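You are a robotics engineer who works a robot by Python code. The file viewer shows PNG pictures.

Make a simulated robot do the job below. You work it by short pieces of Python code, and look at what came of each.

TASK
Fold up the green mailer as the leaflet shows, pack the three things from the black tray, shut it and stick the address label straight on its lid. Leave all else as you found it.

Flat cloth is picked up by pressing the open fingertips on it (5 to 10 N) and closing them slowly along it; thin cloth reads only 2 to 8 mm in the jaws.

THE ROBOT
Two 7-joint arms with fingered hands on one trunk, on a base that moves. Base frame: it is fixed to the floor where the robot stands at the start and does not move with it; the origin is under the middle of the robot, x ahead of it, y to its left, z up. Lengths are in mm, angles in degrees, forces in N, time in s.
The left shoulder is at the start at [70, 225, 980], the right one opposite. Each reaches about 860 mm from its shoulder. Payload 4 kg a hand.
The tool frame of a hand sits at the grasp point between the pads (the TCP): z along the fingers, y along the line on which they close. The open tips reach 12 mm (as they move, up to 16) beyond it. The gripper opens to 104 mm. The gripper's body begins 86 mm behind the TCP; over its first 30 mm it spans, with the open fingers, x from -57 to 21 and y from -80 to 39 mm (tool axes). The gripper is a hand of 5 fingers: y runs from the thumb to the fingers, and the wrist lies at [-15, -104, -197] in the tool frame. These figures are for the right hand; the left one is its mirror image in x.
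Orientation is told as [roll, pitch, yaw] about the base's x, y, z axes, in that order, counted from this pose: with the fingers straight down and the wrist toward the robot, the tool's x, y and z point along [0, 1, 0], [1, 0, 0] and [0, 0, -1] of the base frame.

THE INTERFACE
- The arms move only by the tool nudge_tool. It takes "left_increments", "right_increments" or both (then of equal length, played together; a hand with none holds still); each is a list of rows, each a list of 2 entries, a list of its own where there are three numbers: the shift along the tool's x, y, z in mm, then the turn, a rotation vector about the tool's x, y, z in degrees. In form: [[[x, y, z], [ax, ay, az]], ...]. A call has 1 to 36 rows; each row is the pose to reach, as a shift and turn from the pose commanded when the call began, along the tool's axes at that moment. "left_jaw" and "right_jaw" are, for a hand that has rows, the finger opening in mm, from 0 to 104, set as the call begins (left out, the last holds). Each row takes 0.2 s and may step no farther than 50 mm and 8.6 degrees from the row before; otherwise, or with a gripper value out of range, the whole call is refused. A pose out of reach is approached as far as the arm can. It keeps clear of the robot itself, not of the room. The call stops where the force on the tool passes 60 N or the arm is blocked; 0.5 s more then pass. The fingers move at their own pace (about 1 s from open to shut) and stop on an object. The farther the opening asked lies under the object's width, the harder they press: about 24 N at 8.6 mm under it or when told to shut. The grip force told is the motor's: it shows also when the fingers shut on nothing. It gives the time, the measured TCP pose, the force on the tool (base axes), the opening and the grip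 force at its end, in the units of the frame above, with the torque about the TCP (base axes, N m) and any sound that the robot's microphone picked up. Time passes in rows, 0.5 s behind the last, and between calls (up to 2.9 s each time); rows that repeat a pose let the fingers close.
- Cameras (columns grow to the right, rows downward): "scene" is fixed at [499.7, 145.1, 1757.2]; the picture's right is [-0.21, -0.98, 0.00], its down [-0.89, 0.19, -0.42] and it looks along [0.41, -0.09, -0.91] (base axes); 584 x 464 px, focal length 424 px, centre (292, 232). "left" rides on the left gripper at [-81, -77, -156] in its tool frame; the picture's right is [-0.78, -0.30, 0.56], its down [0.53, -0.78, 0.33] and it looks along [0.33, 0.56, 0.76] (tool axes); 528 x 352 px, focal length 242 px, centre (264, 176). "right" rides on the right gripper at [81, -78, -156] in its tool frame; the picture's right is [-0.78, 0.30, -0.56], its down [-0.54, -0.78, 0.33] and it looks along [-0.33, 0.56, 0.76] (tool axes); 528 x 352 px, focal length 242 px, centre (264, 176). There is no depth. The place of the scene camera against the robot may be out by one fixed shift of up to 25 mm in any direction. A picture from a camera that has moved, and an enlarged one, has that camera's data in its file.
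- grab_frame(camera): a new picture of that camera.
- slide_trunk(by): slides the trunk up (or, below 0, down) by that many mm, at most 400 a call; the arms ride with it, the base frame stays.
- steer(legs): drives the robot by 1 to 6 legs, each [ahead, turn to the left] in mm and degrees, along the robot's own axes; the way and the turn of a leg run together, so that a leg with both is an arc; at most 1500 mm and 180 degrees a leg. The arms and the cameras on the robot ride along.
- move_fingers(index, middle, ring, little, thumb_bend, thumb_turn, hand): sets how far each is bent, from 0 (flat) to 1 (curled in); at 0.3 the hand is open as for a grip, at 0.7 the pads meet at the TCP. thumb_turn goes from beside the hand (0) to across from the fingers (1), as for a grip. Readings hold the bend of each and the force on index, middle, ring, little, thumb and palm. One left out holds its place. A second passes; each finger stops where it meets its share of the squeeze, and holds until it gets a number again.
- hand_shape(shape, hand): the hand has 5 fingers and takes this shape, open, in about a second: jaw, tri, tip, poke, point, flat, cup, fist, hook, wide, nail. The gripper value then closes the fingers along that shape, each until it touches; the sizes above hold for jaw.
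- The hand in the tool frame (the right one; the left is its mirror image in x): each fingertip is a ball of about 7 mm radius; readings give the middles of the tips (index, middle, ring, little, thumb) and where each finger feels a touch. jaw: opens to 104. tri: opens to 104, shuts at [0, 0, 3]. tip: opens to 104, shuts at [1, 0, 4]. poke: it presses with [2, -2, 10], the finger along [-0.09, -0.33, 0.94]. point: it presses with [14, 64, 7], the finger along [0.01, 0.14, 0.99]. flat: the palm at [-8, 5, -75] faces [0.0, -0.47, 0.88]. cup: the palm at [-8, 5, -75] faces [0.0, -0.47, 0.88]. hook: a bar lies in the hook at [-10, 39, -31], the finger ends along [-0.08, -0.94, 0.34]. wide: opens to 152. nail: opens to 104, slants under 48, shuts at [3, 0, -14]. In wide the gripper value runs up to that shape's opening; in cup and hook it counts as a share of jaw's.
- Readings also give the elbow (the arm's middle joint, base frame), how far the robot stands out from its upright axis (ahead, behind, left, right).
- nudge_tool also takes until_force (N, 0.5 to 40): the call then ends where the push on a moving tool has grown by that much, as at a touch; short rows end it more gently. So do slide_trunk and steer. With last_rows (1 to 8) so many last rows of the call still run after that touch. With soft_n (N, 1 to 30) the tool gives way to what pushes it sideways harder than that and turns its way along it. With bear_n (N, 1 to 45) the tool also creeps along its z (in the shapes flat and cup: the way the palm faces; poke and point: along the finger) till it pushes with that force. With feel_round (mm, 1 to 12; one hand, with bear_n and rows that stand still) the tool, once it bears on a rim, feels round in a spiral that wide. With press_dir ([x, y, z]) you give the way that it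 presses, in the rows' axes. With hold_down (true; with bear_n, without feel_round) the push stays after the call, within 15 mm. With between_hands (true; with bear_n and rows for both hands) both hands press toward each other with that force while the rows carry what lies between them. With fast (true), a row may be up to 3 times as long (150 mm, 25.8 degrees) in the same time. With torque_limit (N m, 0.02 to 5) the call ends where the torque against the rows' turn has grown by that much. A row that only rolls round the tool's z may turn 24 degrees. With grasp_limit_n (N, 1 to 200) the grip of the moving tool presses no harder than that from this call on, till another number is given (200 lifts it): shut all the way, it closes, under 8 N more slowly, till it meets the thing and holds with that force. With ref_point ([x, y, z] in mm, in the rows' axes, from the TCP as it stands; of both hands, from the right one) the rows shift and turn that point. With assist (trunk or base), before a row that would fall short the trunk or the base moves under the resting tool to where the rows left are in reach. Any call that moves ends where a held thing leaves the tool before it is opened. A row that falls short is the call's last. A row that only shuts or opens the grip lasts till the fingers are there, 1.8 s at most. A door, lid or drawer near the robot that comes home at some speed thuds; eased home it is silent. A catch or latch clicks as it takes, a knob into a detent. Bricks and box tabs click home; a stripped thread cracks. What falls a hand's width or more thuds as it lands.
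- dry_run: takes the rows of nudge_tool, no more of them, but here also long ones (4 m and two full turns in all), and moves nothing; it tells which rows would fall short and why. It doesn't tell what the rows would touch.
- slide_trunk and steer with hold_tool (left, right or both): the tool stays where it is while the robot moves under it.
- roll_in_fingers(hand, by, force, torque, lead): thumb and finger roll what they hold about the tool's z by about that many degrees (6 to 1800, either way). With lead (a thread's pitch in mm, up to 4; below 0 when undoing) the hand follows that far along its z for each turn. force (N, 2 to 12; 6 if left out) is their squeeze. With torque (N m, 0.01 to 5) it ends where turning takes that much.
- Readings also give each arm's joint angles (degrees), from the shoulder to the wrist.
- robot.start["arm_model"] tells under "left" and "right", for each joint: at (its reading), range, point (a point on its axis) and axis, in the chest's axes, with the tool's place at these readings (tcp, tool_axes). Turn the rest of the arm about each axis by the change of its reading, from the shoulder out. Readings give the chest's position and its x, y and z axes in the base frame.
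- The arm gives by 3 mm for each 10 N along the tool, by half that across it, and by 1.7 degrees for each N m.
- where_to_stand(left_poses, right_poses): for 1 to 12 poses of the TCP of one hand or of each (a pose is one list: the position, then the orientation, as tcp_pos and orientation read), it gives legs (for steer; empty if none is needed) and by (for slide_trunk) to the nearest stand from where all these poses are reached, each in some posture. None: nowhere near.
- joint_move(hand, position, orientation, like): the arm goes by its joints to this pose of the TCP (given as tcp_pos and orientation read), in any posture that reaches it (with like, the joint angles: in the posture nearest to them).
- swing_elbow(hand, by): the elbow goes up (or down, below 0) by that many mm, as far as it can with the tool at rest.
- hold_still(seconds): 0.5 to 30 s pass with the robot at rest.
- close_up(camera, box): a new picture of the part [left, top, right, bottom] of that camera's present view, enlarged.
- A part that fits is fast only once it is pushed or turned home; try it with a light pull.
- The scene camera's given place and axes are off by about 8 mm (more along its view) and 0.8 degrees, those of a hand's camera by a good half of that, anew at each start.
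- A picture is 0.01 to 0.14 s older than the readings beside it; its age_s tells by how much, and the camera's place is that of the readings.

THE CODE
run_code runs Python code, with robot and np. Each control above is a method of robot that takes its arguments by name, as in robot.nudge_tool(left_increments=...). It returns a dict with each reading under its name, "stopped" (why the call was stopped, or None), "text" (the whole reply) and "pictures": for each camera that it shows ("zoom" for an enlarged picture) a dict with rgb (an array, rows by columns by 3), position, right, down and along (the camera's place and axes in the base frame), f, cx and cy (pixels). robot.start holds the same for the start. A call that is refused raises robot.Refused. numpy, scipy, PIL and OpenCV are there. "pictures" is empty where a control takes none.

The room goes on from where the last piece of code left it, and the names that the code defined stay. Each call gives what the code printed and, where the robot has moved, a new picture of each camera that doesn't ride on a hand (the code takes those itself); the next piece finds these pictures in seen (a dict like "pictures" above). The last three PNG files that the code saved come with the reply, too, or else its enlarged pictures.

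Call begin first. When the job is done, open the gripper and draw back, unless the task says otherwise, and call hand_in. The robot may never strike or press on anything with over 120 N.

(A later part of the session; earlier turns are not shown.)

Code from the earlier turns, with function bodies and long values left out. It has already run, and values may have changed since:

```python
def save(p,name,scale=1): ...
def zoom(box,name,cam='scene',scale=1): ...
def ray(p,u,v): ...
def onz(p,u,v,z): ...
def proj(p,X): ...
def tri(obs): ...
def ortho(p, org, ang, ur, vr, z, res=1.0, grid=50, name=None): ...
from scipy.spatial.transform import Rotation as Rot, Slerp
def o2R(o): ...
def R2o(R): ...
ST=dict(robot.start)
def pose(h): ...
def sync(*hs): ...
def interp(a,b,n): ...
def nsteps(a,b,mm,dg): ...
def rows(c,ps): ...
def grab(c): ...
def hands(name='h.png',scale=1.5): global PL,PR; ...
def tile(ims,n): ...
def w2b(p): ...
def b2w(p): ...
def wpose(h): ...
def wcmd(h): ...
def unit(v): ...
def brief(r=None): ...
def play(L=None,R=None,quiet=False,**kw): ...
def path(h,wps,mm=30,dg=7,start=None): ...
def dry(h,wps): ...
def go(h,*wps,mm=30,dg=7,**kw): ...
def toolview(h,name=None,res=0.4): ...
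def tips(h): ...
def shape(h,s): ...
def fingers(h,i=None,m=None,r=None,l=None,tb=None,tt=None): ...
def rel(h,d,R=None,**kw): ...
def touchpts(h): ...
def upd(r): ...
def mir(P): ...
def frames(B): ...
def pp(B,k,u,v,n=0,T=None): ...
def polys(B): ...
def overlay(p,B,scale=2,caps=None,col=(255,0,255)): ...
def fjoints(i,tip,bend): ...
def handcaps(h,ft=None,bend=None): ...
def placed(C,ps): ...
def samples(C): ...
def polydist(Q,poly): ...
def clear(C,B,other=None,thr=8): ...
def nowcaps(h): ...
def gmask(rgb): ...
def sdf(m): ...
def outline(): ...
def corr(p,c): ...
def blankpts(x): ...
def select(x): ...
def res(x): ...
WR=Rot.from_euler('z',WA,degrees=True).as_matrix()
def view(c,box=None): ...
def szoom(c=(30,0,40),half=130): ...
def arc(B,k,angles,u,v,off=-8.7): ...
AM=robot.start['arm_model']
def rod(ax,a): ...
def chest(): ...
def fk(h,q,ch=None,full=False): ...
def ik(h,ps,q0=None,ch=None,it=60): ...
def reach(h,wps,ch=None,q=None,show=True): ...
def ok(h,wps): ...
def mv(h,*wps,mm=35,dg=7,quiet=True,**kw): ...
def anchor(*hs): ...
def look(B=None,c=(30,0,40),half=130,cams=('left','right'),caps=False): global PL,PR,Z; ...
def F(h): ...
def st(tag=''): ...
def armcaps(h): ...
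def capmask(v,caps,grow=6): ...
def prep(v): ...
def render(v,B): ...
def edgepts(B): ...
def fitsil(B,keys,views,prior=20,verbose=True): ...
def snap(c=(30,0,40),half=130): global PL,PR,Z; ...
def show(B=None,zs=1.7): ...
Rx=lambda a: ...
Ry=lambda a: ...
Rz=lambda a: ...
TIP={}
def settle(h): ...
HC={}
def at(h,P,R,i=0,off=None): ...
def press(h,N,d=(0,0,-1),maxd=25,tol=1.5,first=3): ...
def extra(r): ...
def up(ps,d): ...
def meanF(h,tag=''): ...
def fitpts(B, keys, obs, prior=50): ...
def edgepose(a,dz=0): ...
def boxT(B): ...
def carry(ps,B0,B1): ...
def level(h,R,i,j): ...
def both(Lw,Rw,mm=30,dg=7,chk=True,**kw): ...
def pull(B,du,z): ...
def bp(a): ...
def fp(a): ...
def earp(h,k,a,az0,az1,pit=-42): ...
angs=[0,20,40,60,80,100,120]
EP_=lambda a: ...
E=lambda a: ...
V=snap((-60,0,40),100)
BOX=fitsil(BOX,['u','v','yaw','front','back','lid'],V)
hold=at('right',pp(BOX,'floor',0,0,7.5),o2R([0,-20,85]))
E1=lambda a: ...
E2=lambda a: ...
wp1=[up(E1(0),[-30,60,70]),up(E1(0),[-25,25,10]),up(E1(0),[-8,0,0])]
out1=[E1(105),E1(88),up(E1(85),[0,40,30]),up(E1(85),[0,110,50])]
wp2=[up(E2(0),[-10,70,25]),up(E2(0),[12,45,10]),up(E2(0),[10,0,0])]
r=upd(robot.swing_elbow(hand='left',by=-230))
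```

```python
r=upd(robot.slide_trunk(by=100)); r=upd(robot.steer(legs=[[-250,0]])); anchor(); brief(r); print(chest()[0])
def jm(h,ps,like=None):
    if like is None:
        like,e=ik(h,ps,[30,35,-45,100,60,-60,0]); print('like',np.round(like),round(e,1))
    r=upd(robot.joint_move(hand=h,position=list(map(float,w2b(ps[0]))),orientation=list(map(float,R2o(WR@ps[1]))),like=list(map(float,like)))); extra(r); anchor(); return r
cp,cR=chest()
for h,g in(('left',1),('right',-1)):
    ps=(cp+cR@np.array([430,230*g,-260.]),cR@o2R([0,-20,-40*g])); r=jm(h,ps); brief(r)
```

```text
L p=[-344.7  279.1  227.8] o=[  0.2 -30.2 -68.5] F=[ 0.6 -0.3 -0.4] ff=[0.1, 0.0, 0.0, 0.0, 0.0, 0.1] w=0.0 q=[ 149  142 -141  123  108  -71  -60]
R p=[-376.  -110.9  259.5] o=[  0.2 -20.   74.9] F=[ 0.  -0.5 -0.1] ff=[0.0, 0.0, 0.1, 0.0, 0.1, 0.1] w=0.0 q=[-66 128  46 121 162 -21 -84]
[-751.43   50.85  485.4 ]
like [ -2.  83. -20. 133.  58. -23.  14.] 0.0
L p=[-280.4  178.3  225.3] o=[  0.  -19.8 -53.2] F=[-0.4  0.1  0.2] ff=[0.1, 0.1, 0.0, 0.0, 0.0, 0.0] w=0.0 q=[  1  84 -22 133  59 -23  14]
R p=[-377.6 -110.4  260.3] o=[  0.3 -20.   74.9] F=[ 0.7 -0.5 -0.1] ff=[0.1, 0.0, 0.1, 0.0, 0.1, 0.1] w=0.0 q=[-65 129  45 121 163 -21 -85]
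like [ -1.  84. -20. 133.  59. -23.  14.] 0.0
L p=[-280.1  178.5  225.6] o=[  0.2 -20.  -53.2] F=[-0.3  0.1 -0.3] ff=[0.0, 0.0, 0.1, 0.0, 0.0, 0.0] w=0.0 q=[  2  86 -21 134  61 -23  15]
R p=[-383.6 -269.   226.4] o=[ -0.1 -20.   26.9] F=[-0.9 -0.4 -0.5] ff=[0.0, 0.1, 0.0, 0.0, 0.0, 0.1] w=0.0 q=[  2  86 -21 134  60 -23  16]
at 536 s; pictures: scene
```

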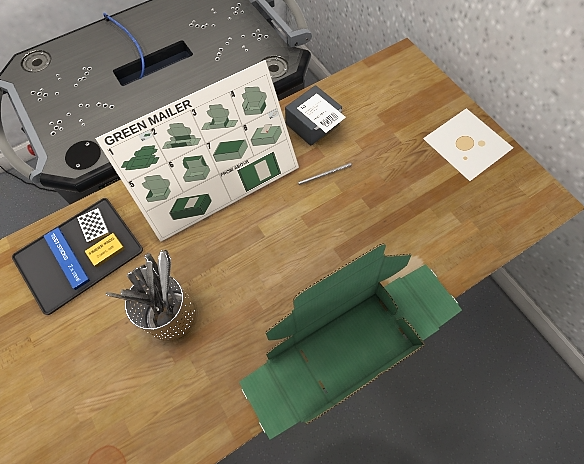

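```python
def ik(h,ps,q0=None,ch=None,it=60,q2=40,bias=0.5):
    m=AM[h];q=np.array(ST[h+'_joint angles'] if q0 is None else q0,float);lo,hi=m['_r'].T;mid=(lo+hi)/2;rg=(hi-lo)/2
    for k in range(it):
        (p,R),Ps,As=fk(h,q,ch,True)
        e=np.r_[ps[0]-p,200*Rot.from_matrix(ps[1]@R.T).as_rotvec()]
        J=np.vstack([np.cross(As,p-Ps).T,200*As.T])*np.pi/180
        s=(q-mid)/rg; w=1/(1+30*np.abs(s)**12)
        Ji=(w[:,None]*J.T)@np.linalg.inv(J@(w[:,None]*J.T)+0.02*np.eye(6))
        z=-8*s**5; z[1]+=bias*(q2-q[1])
        dq=Ji@e+(np.eye(7)-Ji@J)@z*(k<it-8)
        dq*=min(1,15/max(abs(dq).max(),1e-9));q=np.clip(q+dq,lo,hi)
    p,R=fk(h,q,ch);return q,np.linalg.norm(ps[0]-p)+200*Rot.from_matrix(ps[1]@R.T).magnitude()
cp,cR=chest()
for h,g in(('left',1),('right',-1)):
    ps=(cp+cR@np.array([450,200*g,-300.]),cR@o2R([0,-20,-40*g])); r=jm(h,ps); brief(r)
```

```text
like [ -6.  40.  -2. 128.  57. -56. -15.] 0.0
L p=[-268.8  143.9  168.3] o=[  0.2 -20.1 -53. ] F=[-0.9 -0.4  0.4] ff=[0.0, 0.1, 0.1, 0.0, 0.1, 0.0] w=0.0 q=[ -5  42  -3 128  57 -54 -13]
R p=[-383.6 -269.1  226.4] o=[ -0.1 -20.   26.9] F=[ 0.7 -0.6 -0.6] ff=[0.1, 0.1, 0.1, 0.0, 0.0, 0.1] w=0.0 q=[  2  86 -21 134  60 -23  16]
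like [ -6.  40.  -2. 128.  57. -56. -15.] 0.0
L p=[-268.8  143.9  168.3] o=[  0.2 -20.1 -53. ] F=[-0.2  0.2  0.4] ff=[0.1, 0.0, 0.1, 0.0, 0.0, 0.1] w=0.0 q=[ -5  42  -3 128  57 -55 -13]
R p=[-358.5 -244.9  167.3] o=[ -0.3 -20.1  27.2] F=[-0.1  0.5  0.8] ff=[0.0, 0.1, 0.0, 0.0, 0.0, 0.0] w=0.0 q=[ -6  42  -3 128  57 -55 -13]
at 541 s; pictures: scene
```

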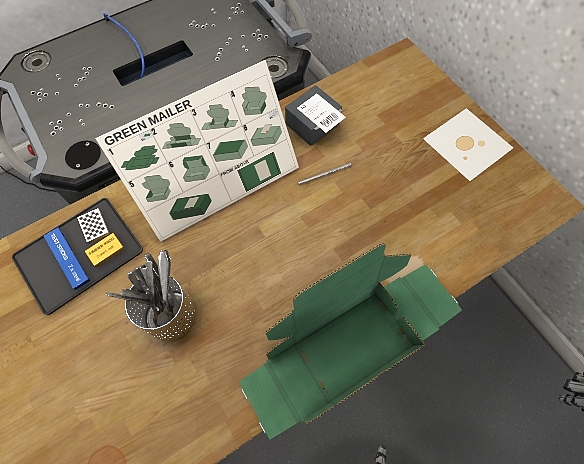

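```python
def elbow_ok(h,lim=62,by=-70):
    if ST[h+'_joint angles'][1]>lim:
        r=upd(robot.swing_elbow(hand=h,by=by)); extra(r); print('elbow',h,np.round(ST[h+'_joint angles']))
mv('left',(cp+cR@np.array([430,290,-330.]),cR@o2R([0,-25,-40]))); elbow_ok('left')
r=upd(robot.steer(legs=[[235,0]])); r=upd(robot.slide_trunk(by=-55)); anchor(); brief(r); print(chest()[0])
mv('right',(np.array([-130,-160,150.]),o2R([0,-20,60]))); elbow_ok('right')
assert ok('left',wp1+[E1(a) for a in angs]+out1+wp2+[E2(a) for a in angs])
mv('right',up(hold,[-15,0,115]),up(hold,[0,0,14])); anchor('right'); press('right',12,first=5)
mv('left',*wp1); anchor('left')
mv('left',*[E1(a) for a in angs+[124]],mm=6,dg=4); meanF('left')
mv('left',*out1,mm=10,dg=4)
mv('left',*wp2); anchor('left')
mv('left',*[E2(a) for a in angs+[124]],mm=6,dg=4); meanF('left')
mv('left',E2(105),E2(88),up(E2(85),[0,40,20]),up(E2(85),[-30,100,50]),mm=10,dg=4); anchor('left')
V=snap((-60,20,40),95); BOX=fitsil({**BOX,'beL':90,'feL':92},['u','v','yaw','front','back','lid'],V); show(BOX); brief()
```

```text
L p=[-33.1 184.5  83.7] o=[ -0.1 -24.9 -52.5] F=[0.8 0.4 0.4] ff=[0.1, 0.0, 0.1, 0.0, 0.0, 0.1] w=0.0 q=[-24  46  13 119  84 -43 -42]
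R p=[-121.2 -295.8  112.6] o=[  0.1 -19.9  27.4] F=[0.  0.1 0.1] ff=[0.0, 0.0, 0.1, 0.0, 0.0, 0.0] w=0.0 q=[ -6  42  -3 128  57 -55 -13]
[-516.83   -1.59  413.5 ]
press right 12.5 [12.3, 0.0, 0.1, 0.0, 0.1, 0.0]
 | L F [0.3 0.6 0.3] [0.7, 0.0, 0.1, 0.0, 0.1, 0.0] | R F [ 0.5  1.5 12.4] [12.8, 0.0, 0.0, 0.0, 0.1, 0.1]
 | L F [-0.5  0.9  0.2] [0.8, 0.1, 0.1, 0.1, 0.0, 0.1] | R F [-2.2 -1.2 13.5] [13.3, 0.0, 0.0, 0.0, 0.0, 0.0]
{'u': -64.9, 'v': -7.6, 'yaw': -0.2, 'front': 85.9, 'back': 84.5, 'lid': 2.1} res 0.66 [241, 224, 153]
L p=[-51.4 271.6  53.4] o=[ -0.1 -34.9 -89.9] F=[-0.6  0.3  0.4] ff=[0.1, 0.0, 0.1, 0.1, 0.0, 0.1] w=96.0 q=[ -4  47  11  79 119 -92 -94]
R p=[-62.5 -10.7  11.6] o=[ -0.2 -20.7  85. ] F=[ 0.  -1.4 11.6] ff=[11.1, 0.0, 0.1, 0.0, 0.1, 0.0] w=0.0 q=[ 30  11 -45  82  78 -66 -64]
at 588 s; pictures: scene, a.png, b.png
```

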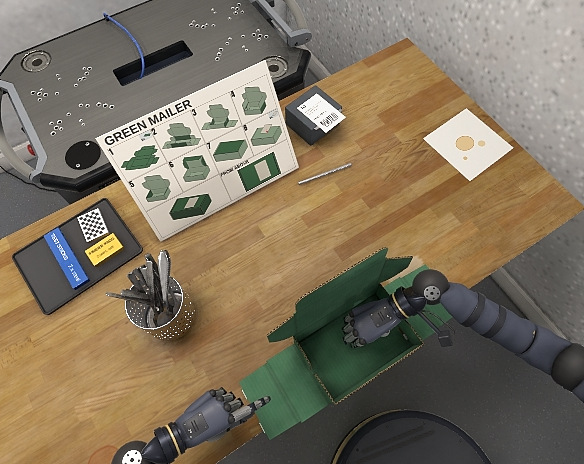

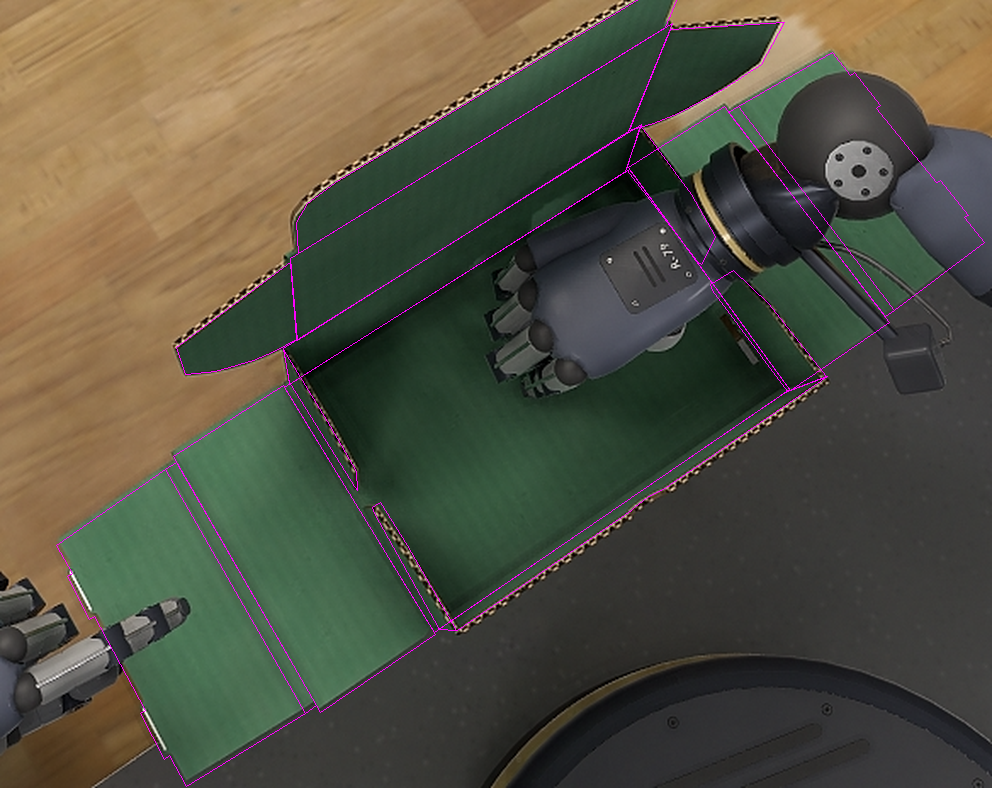

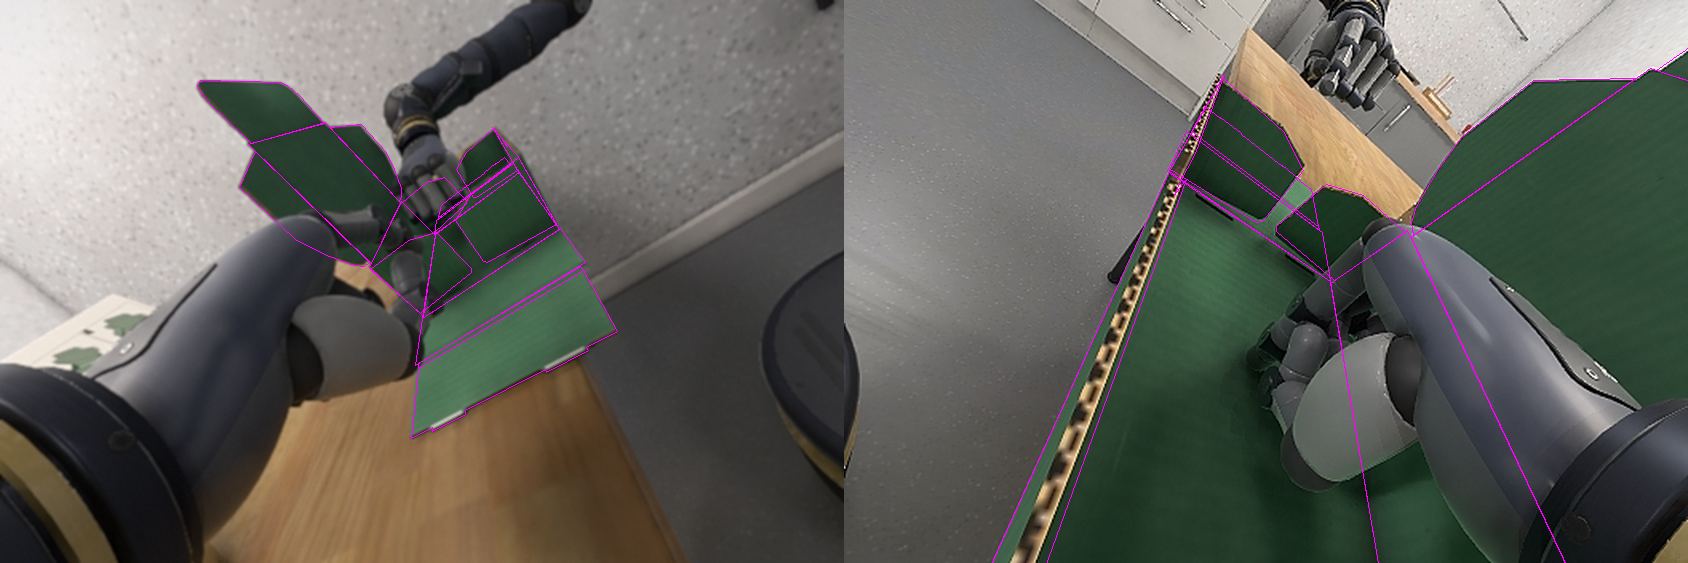

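```python
BOX.update(front=85,back=84.5,lid=2)
rel('right',[0,0,16],mm=4,quiet=True)
hold=at('right',pp(BOX,'floor',5,-42,7.5),o2R([0,-14,85])); CR=placed(HC['right'],hold); print(clear(CR,BOX,thr=15))
mv('right',up(hold,[0,0,12]),mm=12); anchor('right'); press('right',15,first=5)
mv('left',(np.array([-200,300,70.]),o2R([0,-30,-40]))); fingers('left',i=0.0); settle('left'); sync('left'); print(TIP['left'][0]); elbow_ok('left')
def sp(h,a):
    g=1 if h=='left' else -1; s=h[0].upper(); e=np.interp(a,[0,25],[0,3])
    B={**BOX,'side'+s:a,'br'+s:e,'in'+s:e}
    return at(h,pp(B,'in'+s,np.interp(a,[0,12,30],[-56,-54,-42]),g*232,-8.5),o2R([0,np.interp(a,[0,80],[-36,-25]),-g*np.interp(a,[0,80],[25,45])]),0),B
sa=[-2,6,15,30,45,60,75,85]
for a in sa:
    q,B=sp('left',a); print(a,clear(placed(HC['left'],q),B,CR,thr=12))
S=lambda a:sp('left',a)[0]
wp=[up(S(-2),[-45,15,30]),up(S(-2),[-35,10,-4]),up(S(-2),[0,0,-3])]
reach('left',wp+[S(a) for a in sa[::2]]); print(ok('left',wp+[S(a) for a in sa]))
```

```text
[('floor', 'idx3', -1.0), ('feR', 'th1', 0.9), ('beR', 'th1', 2.7), ('wingR', 'flange', 8.5), ('table', 'idx3', 2.0)]
press right 15.0 [14.8, 0.0, 0.1, 0.0, 0.0, 0.0]
[-12.4  98.9 -26.8]
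-2 [('inL', 'idx2', -3.3), ('table', 'idx3', 5.1)]
6 [('inL', 'idx2', -2.8), ('table', 'idx3', 5.6)]
15 [('inL', 'idx2', -1.6)]
30 [('inL', 'idx3', 0.0)]
45 [('inL', 'idx3', -0.0)]
60 [('inL', 'idx3', 0.0)]
75 [('inL', 'idx3', 0.0)]
85 [('inL', 'idx3', -0.0)]
l [ -53    3   30  107  124  -42 -114] err 0.0 margin 13(j1) elbow [-641.  281.  200.]
l [ -49    5   26   99  129  -41 -120] err 0.0 margin 17(j1) elbow [-622.  290.  184.]
l [ -46    9   22  100  128  -35 -118] err 0.0 margin 20(j1) elbow [-603.  305.  173.]
l [ -46    9   22  101  128  -35 -117] err 0.0 margin 20(j1) elbow [-604.  306.  175.]
l [ -49   13   24  109  119  -34 -103] err 0.0 margin 17(j1) elbow [-609.  330.  191.]
l [-49  15  29 121  97 -40 -77] err 0.0 margin 17(j1) elbow [-603.  346.  195.]
l [-48  21  27 131  83 -43 -58] err 0.0 margin 13(j4) elbow [-582.  374.  197.]
True
at 604 s; pictures: scene
```

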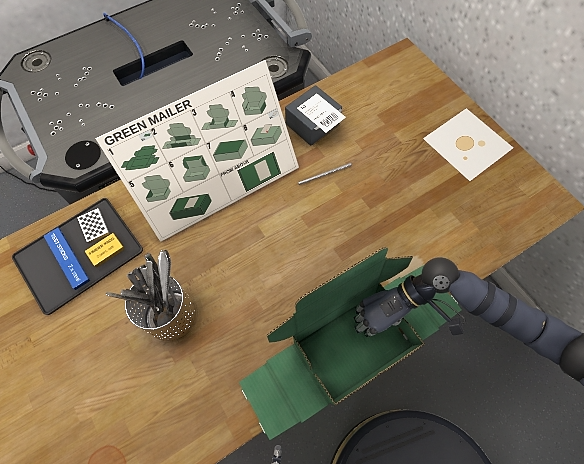

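```python
mv('left',*wp[:2],mm=20); anchor('left'); mv('left',wp[2],mm=6)
mv('left',*[S(a) for a in sa[:4]],mm=5,dg=3); meanF('left',30)
mv('left',*[S(a) for a in sa[4:]],mm=7,dg=3); meanF('left',85)
V=snap((-60,60,60),95); B1=fitsil(sp('left',85)[1],['u','v','yaw','sideL'],V); show(B1); brief()
```

```text
30 | L F [-0.1  0.6 -0.7] [0.6, 0.1, 0.0, 0.0, 0.1, 0.0] | R F [-0.9 -3.1 14.3] [14.2, 0.1, 0.1, 0.0, 0.1, 0.1]
85 | L F [-0.1  0.6  0. ] [0.5, 0.0, 0.0, 0.1, 0.1, 0.1] | R F [ 0.7  2.4 12.9] [12.3, 0.1, 0.0, 0.0, 0.0, 0.1]
{'u': -68.9, 'v': -15.6, 'yaw': 0.3, 'sideL': 79.6} res 0.62 [264, 167, 138]
L p=[-151.9  186.3   46.6] o=[ -0.2 -24.9 -44.5] F=[-0.1  0.1  0.2] ff=[0.5, 0.0, 0.0, 0.1, 0.1, 0.1] w=58.3 q=[-53  38  18 133  76 -26 -45]
R p=[-57.1 -47.2  11.1] o=[ -0.1 -14.4  85.3] F=[ 1.3  4.5 12.6] ff=[12.3, 0.1, 0.0, 0.0, 0.0, 0.1] w=0.0 q=[ 33  14 -46  83  76 -70 -61]
at 623 s; pictures: scene, a.png, b.png
```

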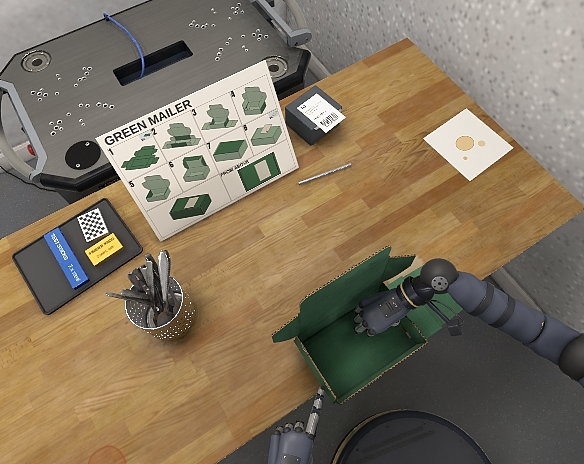

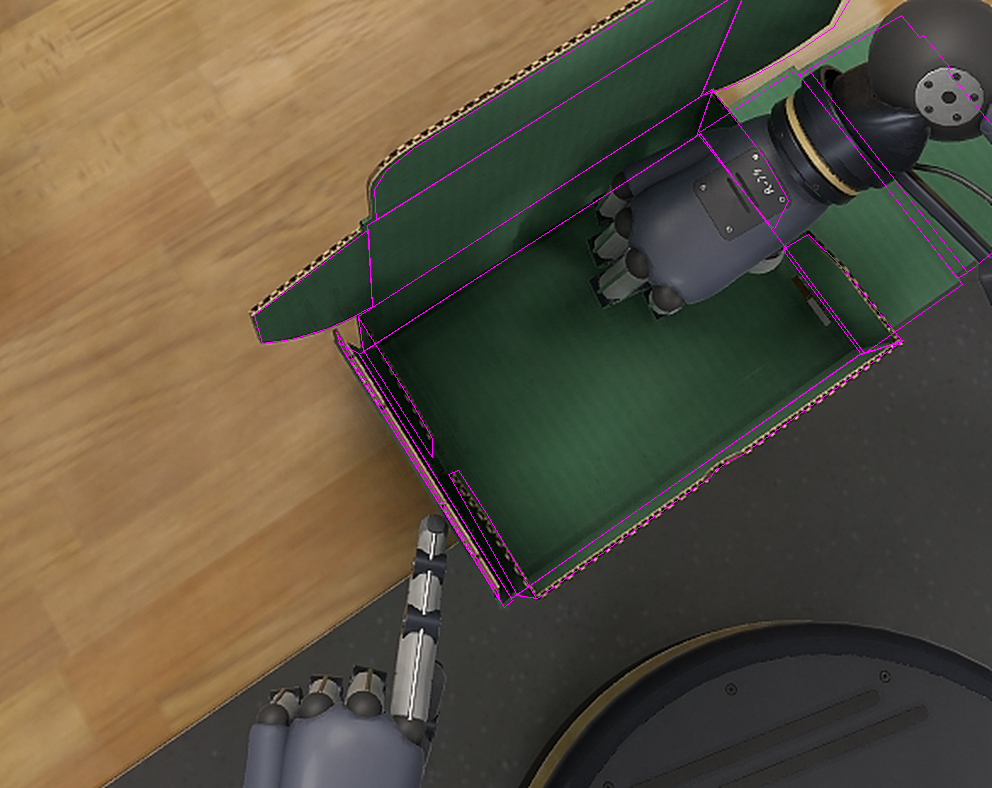

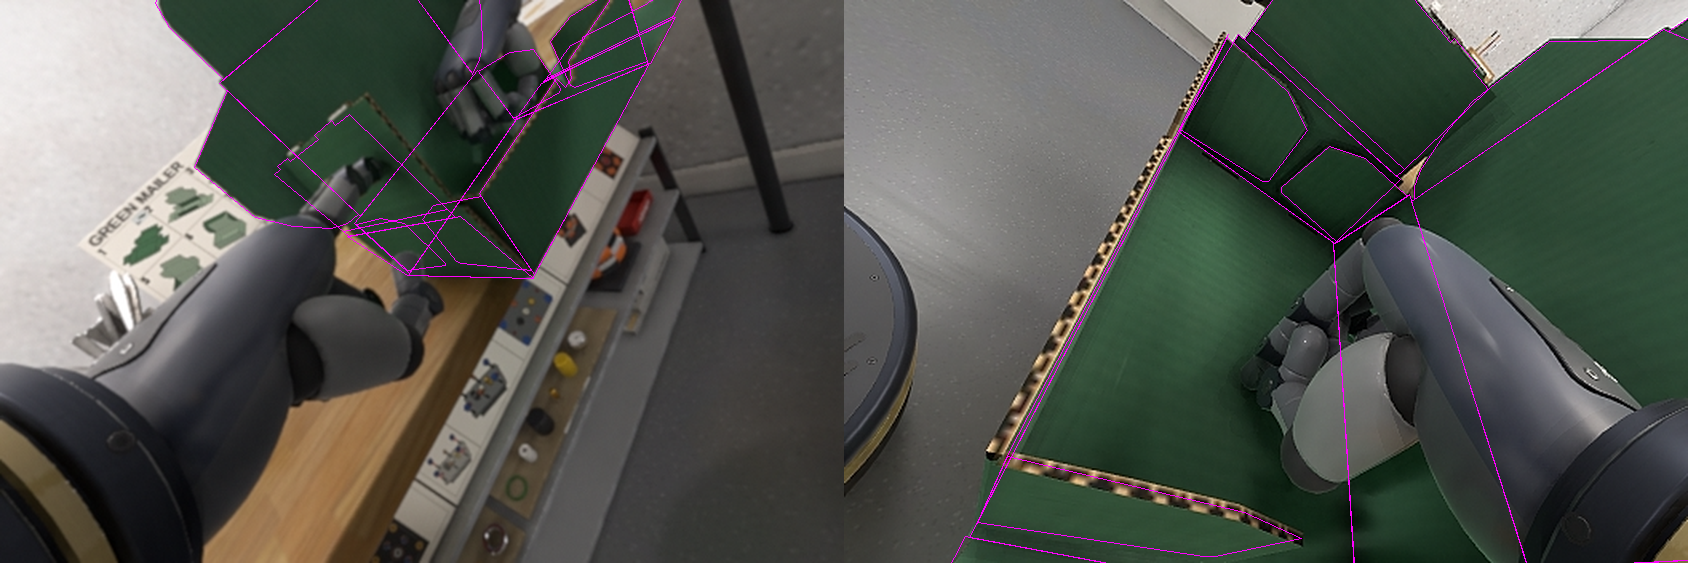

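```python
BOX.update(u=-68.9,v=-15.6,yaw=0.3)
mv('left',S(70),S(55),up(S(48),[-20,20,0]),(np.array([-150,330,110.]),o2R([0,-35,-65])),mm=12,dg=4)
shape('left','jaw'); settle('left'); sync('left'); elbow_ok('left')
JT={}
for w in (104,75,60,50,40,30,20,10):
    play(L=[wcmd('left')]*3,left_jaw=w,quiet=True); JT[w]=(np.array(ST['left_fingertips']),list(ST['left_bend'])); print(w,ST['left_gripper_width'],ST['left_fingertips'])
play(L=[wcmd('left')]*4,left_jaw=55,quiet=True)
V=snap((-60,60,60),95); BOX=fitsil({**BOX,'sideL':58},['u','v','yaw','sideL','brL'],V); show(BOX); brief()
```

```text
104 103.7 [[-6.3, 57.7, 2.5], [10.9, 58.4, 3.9], [28.4, 58.9, -0.4], [42.5, 56.7, -19.1], [0.4, -60.2, 1.3]]
75 74.1 [[-5.8, 44.0, 3.8], [10.6, 45.0, 4.6], [26.6, 44.8, 0.1], [42.1, 44.6, -13.5], [0.5, -44.7, 3.8]]
60 59.3 [[-5.9, 37.3, 3.6], [11.1, 36.6, 3.5], [27.2, 37.8, -0.2], [42.2, 37.1, -11.2], [0.3, -37.1, 3.6]]
50 49.7 [[-6.3, 31.5, 3.7], [10.8, 31.7, 4.5], [27.4, 33.1, 0.1], [42.6, 34.3, -12.3], [0.3, -31.6, 2.8]]
40 38.3 [[-5.6, 26.9, 4.8], [10.6, 27.1, 4.8], [26.6, 27.5, 0.5], [42.4, 29.5, -12.2], [0.3, -27.9, 2.4]]
30 30.2 [[-5.9, 22.4, 3.7], [11.0, 22.7, 3.7], [27.2, 22.8, -0.4], [42.4, 24.9, -12.2], [-0.4, -23.5, 2.4]]
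20 21.5 [[-6.0, 16.8, 4.7], [10.7, 16.0, 4.0], [27.3, 17.8, 0.4], [42.9, 19.6, -12.0], [-0.2, -17.1, 1.9]]
10 10.2 [[-6.1, 12.5, 4.1], [11.2, 12.1, 4.0], [26.8, 13.0, -0.3], [42.5, 15.2, -12.0], [0.5, -12.5, 2.7]]
{'u': -67.9, 'v': -14.9, 'yaw': 0.4, 'sideL': 60.0, 'brL': -1.2} res 0.71 [224, 246, 156]
L p=[-148.1  327.3  108.6] o=[  0.  -34.6 -64.9] F=[-0.3 -0.2 -0.9] ff=[0.0, 0.1, 0.0, 0.0, 0.0, 0.1] w=54.1 q=[-48  40  46 107 128 -73 -88]
R p=[-58.7 -48.2  11.3] o=[  0.1 -14.3  85.3] F=[-1.7 -0.1 13.7] ff=[12.9, 0.0, 0.0, 0.1, 0.1, 0.0] w=0.0 q=[ 33  14 -46  83  76 -70 -61]
at 641 s; pictures: scene, a.png, b.png
```

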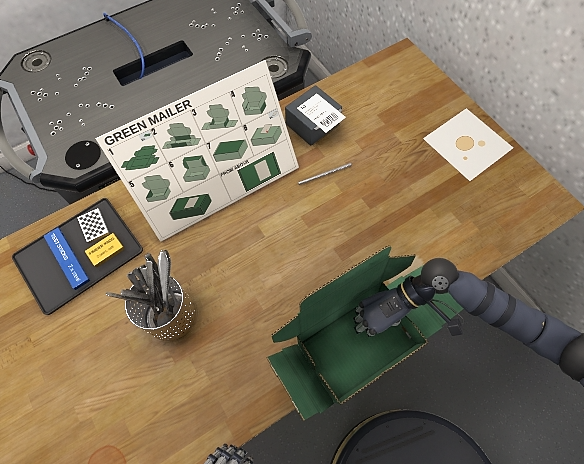

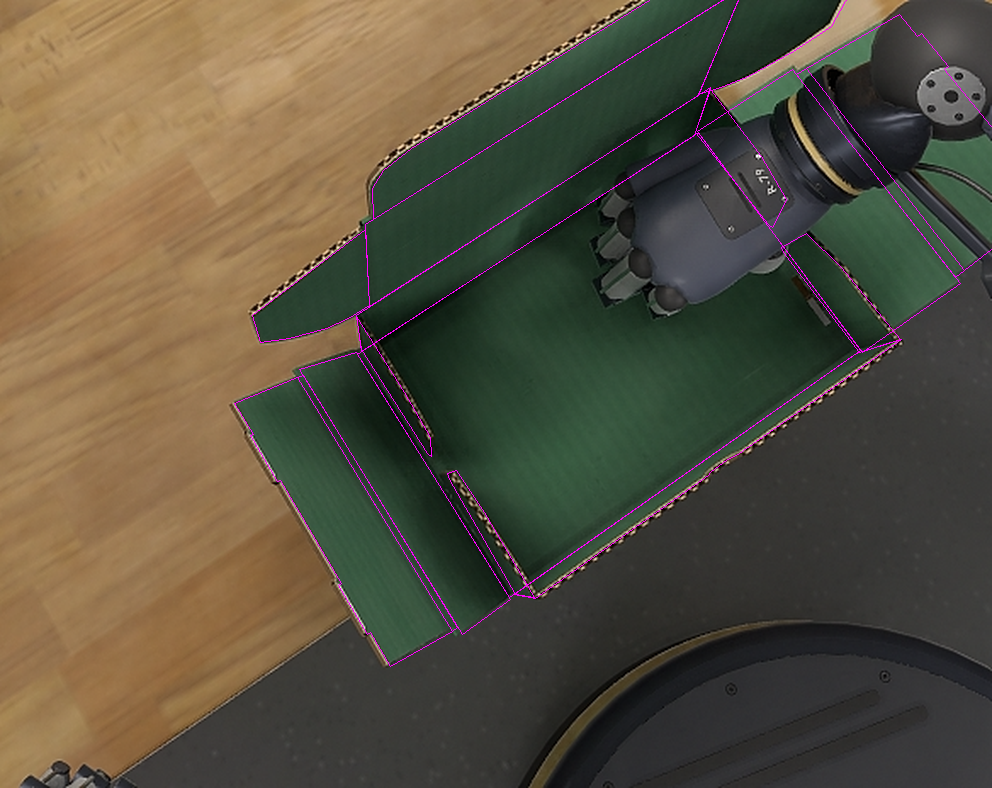

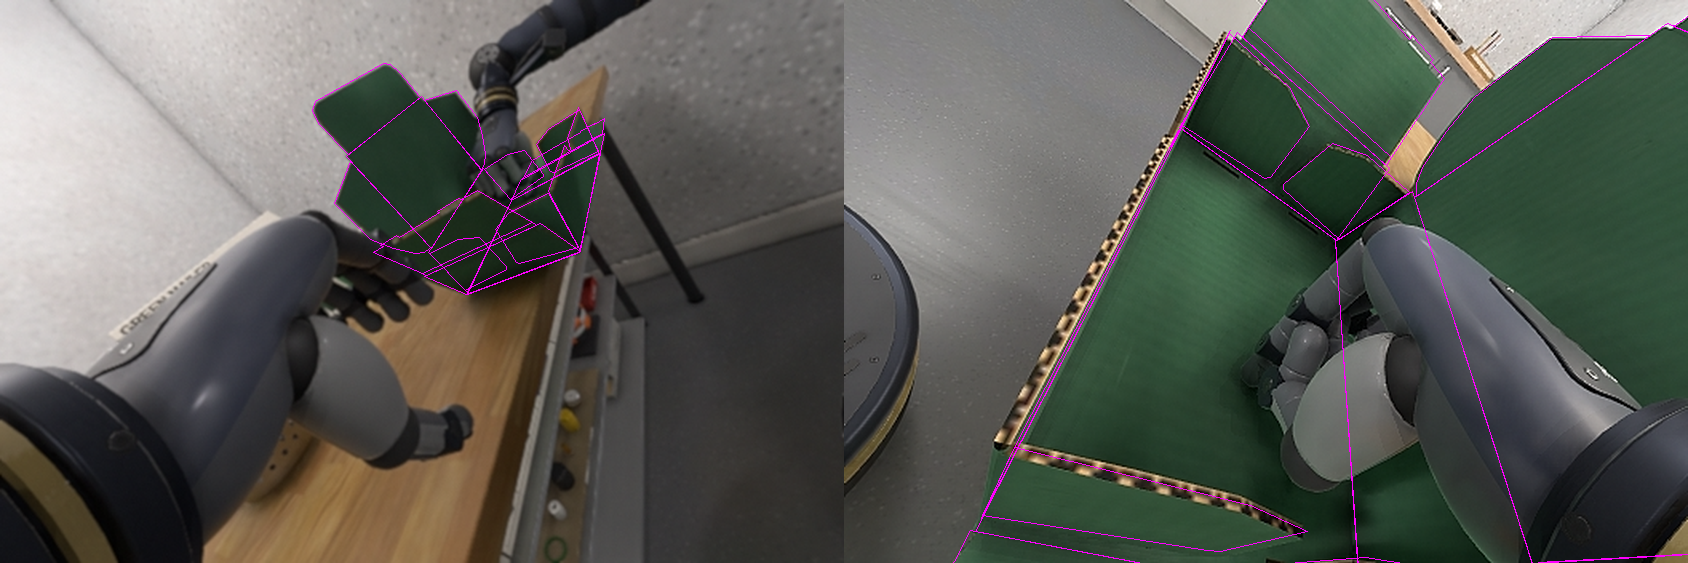

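```python
def jawtips(h,w):
    ws=sorted(JT);A=np.array([JT[k][0] for k in ws]);Bd=np.array([JT[k][1] for k in ws])
    ft=np.array([[np.interp(w,ws,A[:,i,j]) for j in range(3)] for i in range(5)]);bd=[np.interp(w,ws,Bd[:,i]) for i in range(6)]
    if h=='right': ft=ft*[-1,1,1]
    return ft,bd
def roll(h,a,phi,r=48,ub=-10,squeeze=0):
    g=1 if h=='left' else -1; s=h[0].upper(); B={**BOX,'side'+s:a,'br'+s:phi/2,'in'+s:phi/2}
    B0={**B,'u':0,'v':0,'yaw':0}
    P=pp(B0,'in'+s,ub,g*(196+r),-8.7); dv=127.0-g*P[1]
    if phi<=92:
        D=69; tau=50 if (a<89 or dv/69<np.cos(np.radians(50))) else np.degrees(np.arccos(dv/69))
    else:
        tau=np.interp(phi,[92,110,135,150,180],[27,15,0,-8,-4]); D=min(69,dv/np.cos(np.radians(tau)))
    w=D-14-squeeze; R=o2R([0,-tau,-90*g]); p=P-R@np.array([0,D/2,4.])
    Rb,tb=boxT(BOX); return (tb+Rb@p,Rb@R),w,B
CR=nowcaps('right')
seq=[(60,0),(70,2),(80,4),(90,6),(90,25),(90,45),(90,65),(90,80),(90,92),(90,105),(90,120),(90,135),(90,150),(90,165),(90,180)]
for a,phi in seq:
    q,w,B=roll('left',a,phi); ft,bd=jawtips('left',w)
    print(a,phi,round(w),np.round(q[0]+q[1]@ft[4]),[c for c in clear(placed(handcaps('left',ft,bd),q),B,CR,thr=7)])
Q=[roll('left',*s)[0] for s in seq]
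wp=[up(Q[0],[-30,70,10]),up(Q[0],[0,18,-8])]
reach('left',wp+Q[::3]); print(ok('left',wp+Q))
```

```text
60 0 55 [-79. 219.  54.] [('inL', 'mid2', -1.5)]
70 2 55 [-79. 198.  65.] [('inL', 'idx3', 0.5)]
80 4 55 [-79. 175.  73.] [('inL', 'mid3', 0.5)]
90 6 55 [-79. 151.  76.] [('inL', 'mid3', 0.4)]
90 25 55 [-79. 134.  74.] [('inL', 'mid3', 0.3)]
90 45 55 [-79. 118.  67.] [('sideL', 'th3', 5.4), ('brL', 'th3', 6.5), ('inL', 'mid3', 0.2)]
90 65 55 [-78. 112.  62.] [('feL', 'th3', 5.6), ('sideL', 'th3', 0.2), ('brL', 'th3', 4.8), ('inL', 'mid3', 0.1)]
90 80 55 [-78. 112.  60.] [('feL', 'th3', 5.5), ('sideL', 'th3', 0.1), ('brL', 'th3', 6.2), ('inL', 'mid3', 0.1)]
90 92 55 [-78. 112.  55.] [('feL', 'th3', 5.4), ('sideL', 'th3', 0.0), ('inL', 'mid3', 0.0)]
90 105 52 [-78. 112.  53.] [('feL', 'th3', 5.2), ('sideL', 'th3', -0.1), ('inL', 'mid3', -0.2)]
90 120 47 [-78. 112.  51.] [('feL', 'th3', 5.3), ('sideL', 'th3', -0.1), ('brL', 'th2', 6.8), ('inL', 'mid3', -0.4)]
90 135 41 [-78. 113.  49.] [('feL', 'th3', 5.9), ('sideL', 'th3', 0.5), ('brL', 'th2', 5.0), ('inL', 'idx3', -0.4)]
90 150 33 [-79. 113.  45.] [('feL', 'th3', 6.2), ('sideL', 'th3', 0.9), ('brL', 'th2', 4.0), ('inL', 'idx3', 0.3)]
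90 165 23 [-79. 112.  35.] [('feL', 'th3', 5.3), ('sideL', 'th3', 0.1), ('inL', 'mid3', -0.3)]
90 180 10 [-78. 112.  27.] [('feL', 'idx3', 2.5), ('beL', 'mid3', 5.4), ('sideL', 'th3', 0.2), ('inL', 'mid3', 0.2)]
l [-16  43  21  84 132 -96 -96] err 0.0 margin 19(j6) elbow [-399.  437.  183.]
l [ -8  39  13  84 127 -91 -95] err 0.0 margin 24(j6) elbow [-373.  412.  162.]
l [ -9  38  13  87 126 -89 -92] err 0.0 margin 26(j6) elbow [-375.  407.  157.]
l [ -7  36   8  97 123 -79 -86] err 0.0 margin 36(j6) elbow [-373.  394.  147.]
l [ -4  38  -1 103 113 -70 -79] err 0.0 margin 41(j4) elbow [-358.  400.  154.]
l [  3  41  -9 112  88 -71 -58] err 0.0 margin 32(j4) elbow [-325.  404.  165.]
l [ 19  44 -31 115  66 -81 -36] err 0.0 margin 29(j4) elbow [-259.  398.  190.]
True
at 641 s; pictures: scene
```

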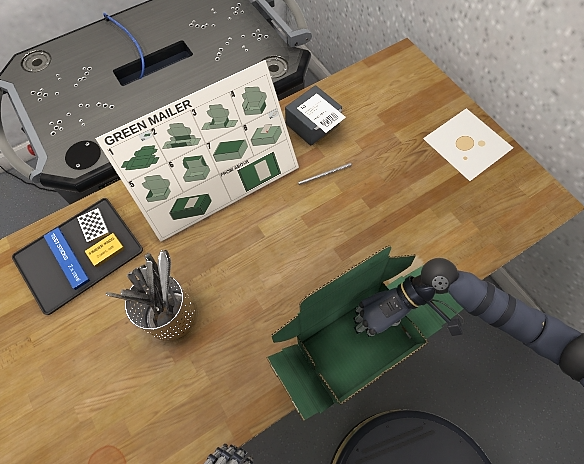

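```python
mv('left',*wp,mm=20); anchor('left')
mv('left',*Q[:4],mm=7,dg=3); meanF('left','90/6')
mv('left',*Q[4:7],mm=6,dg=3); meanF('left','90/65'); print(tips('left'))
V=snap((-60,60,60),80); B1=fitsil(roll('left',90,65)[2],['u','v','yaw'],V); show(B1); brief()
```

```text
90/6 | L F [-0.1  0.5  0.2] [0.5, 0.0, 0.0, 0.0, 0.1, 0.0] | R F [-1.2  0.  12.7] [12.9, 0.0, 0.1, 0.1, 0.1, 0.0]
90/65 | L F [0.5 1.2 1.7] [0.1, 1.8, 0.1, 0.0, 0.1, 0.0] | R F [-0.5  1.1 12.9] [12.0, 0.0, 0.0, 0.1, 0.0, 0.0]
[[-85.61  59.19 105.41]
 [-69.12  60.17 105.62]
 [-52.64  62.57 108.69]
 [-36.19  69.   119.64]
 [-78.99 113.61  60.34]]
{'u': -67.1, 'v': -15.0, 'yaw': 0.7} res 0.86 [158, 246, 132]
L p=[-79.4  88.8  86.1] o=[  0.  -40.8 -89.5] F=[0.5 1.7 1.8] ff=[0.1, 1.8, 0.1, 0.0, 0.1, 0.0] w=55.1 q=[ -4  42  -5 104 117 -65 -81]
R p=[-58.5 -48.8  10.9] o=[  0.1 -14.3  85.3] F=[-0.7  1.9 13. ] ff=[12.0, 0.0, 0.0, 0.1, 0.0, 0.0] w=0.0 q=[ 33  14 -46  83  76 -70 -61]
at 652 s; pictures: scene, a.png, b.png
```

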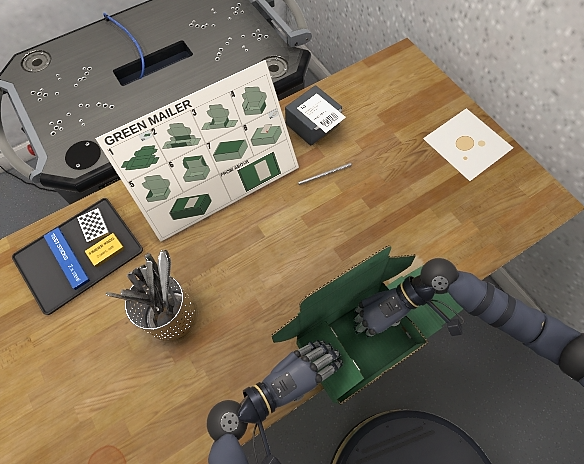

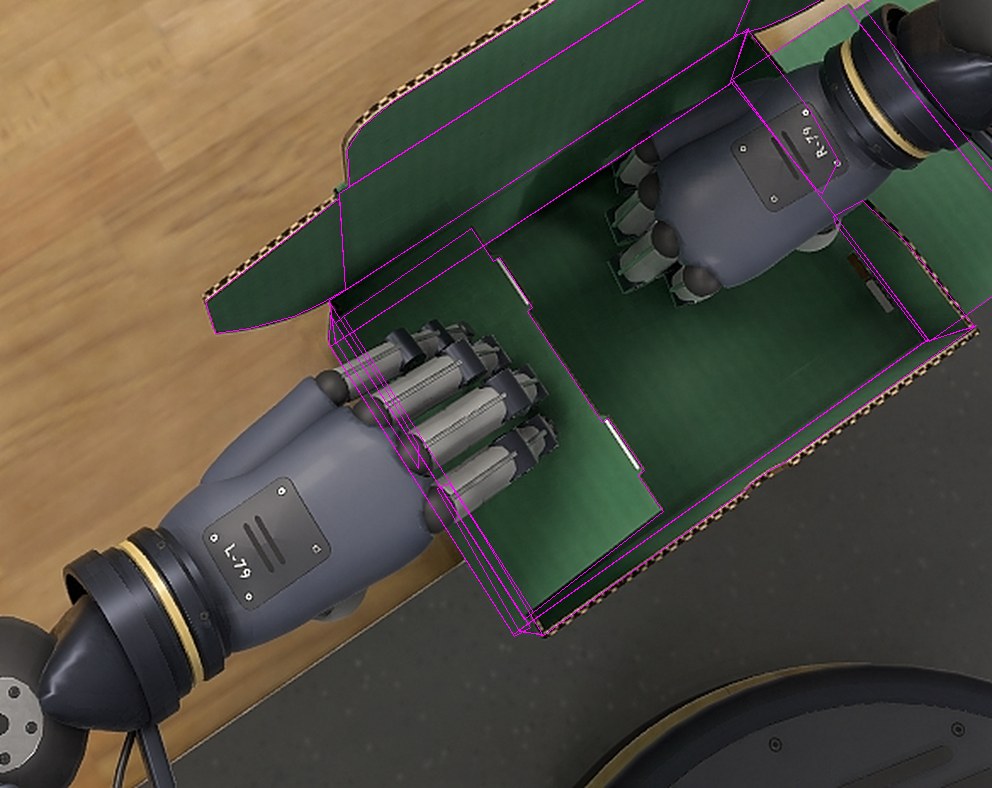

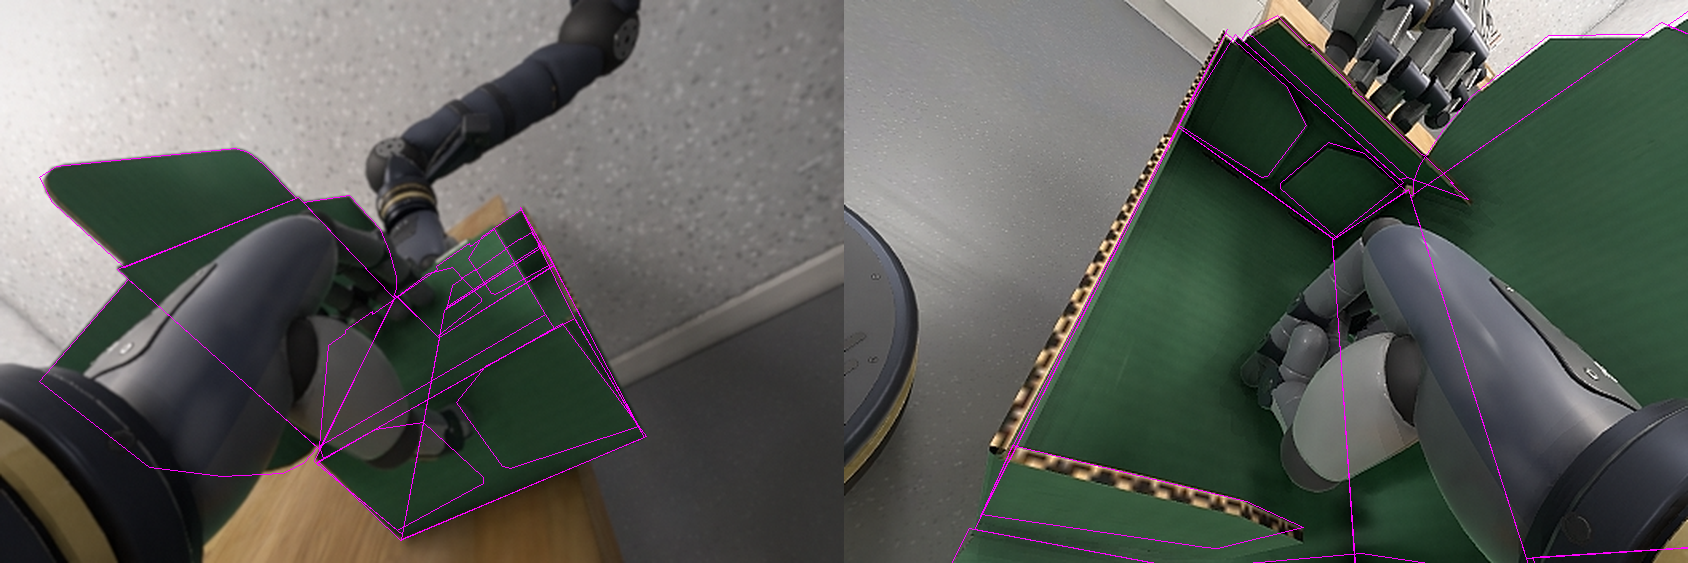

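```python
def rstep(h,phi,**kw):
    q,w,B=roll(h,90,phi,**kw); ps=path(h,[q],mm=5,dg=3); 
    r=play(**{h[0].upper():ps+[ps[-1]],h+'_jaw':float(max(w,0))},quiet=True); st('%d w=%.1f/%.1f'%(phi,w,ST[h+'_gripper_width'])); return B
for phi in (80,92,105,120,135,150): B1=rstep('left',phi)
V=snap((-60,60,60),80); show(B1); print(tips('left'))
```

```text
80 w=55.0/55.0 | L F [-0.7  0.2  1.8] [0.0, 2.2, 0.0, 0.0, 0.0, 0.0] | R F [-1.   0.9 12.9] [12.5, 0.0, 0.0, 0.0, 0.0, 0.0]
92 w=55.0/54.9 | L F [-0.1  0.1  2.1] [0.1, 2.0, 0.0, 0.1, 0.0, 0.1] | R F [-1.2 -0.4 13.1] [13.0, 0.0, 0.0, 0.0, 0.0, 0.1]
105 w=52.3/52.2 | L F [1.5 0.3 1.3] [0.0, 1.9, 0.0, 0.0, 0.0, 0.0] | R F [-1.2  0.2 12.6] [13.0, 0.0, 0.1, 0.0, 0.0, 0.0]
120 w=47.5/46.7 | L F [-0.9 -1.1  1.9] [0.0, 1.6, 0.1, 0.0, 0.1, 0.0] | R F [-0.8 -0.8 12.9] [12.1, 0.0, 0.0, 0.1, 0.0, 0.1]
135 w=41.3/38.6 | L F [ 0.2 -0.3  2.6] [0.5, 1.1, 0.5, 0.0, 0.9, 0.1] | R F [-0.4 -0.1 12.6] [12.9, 0.1, 0.0, 0.0, 0.0, 0.0]
150 w=33.5/30.2 | L F [ 0.5 -0.2  3.4] [1.4, 0.9, 0.3, 0.0, 3.0, 0.0] | R F [-1.4 -1.  12.9] [13.0, 0.0, 0.0, 0.1, 0.1, 0.0]
[[-84.66  65.3   39.01]
 [-67.86  65.02  37.74]
 [-52.18  67.54  41.7 ]
 [-36.56  66.06  53.49]
 [-78.84 108.43  44.31]]
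at 660 s; pictures: scene, a.png, b.png
```

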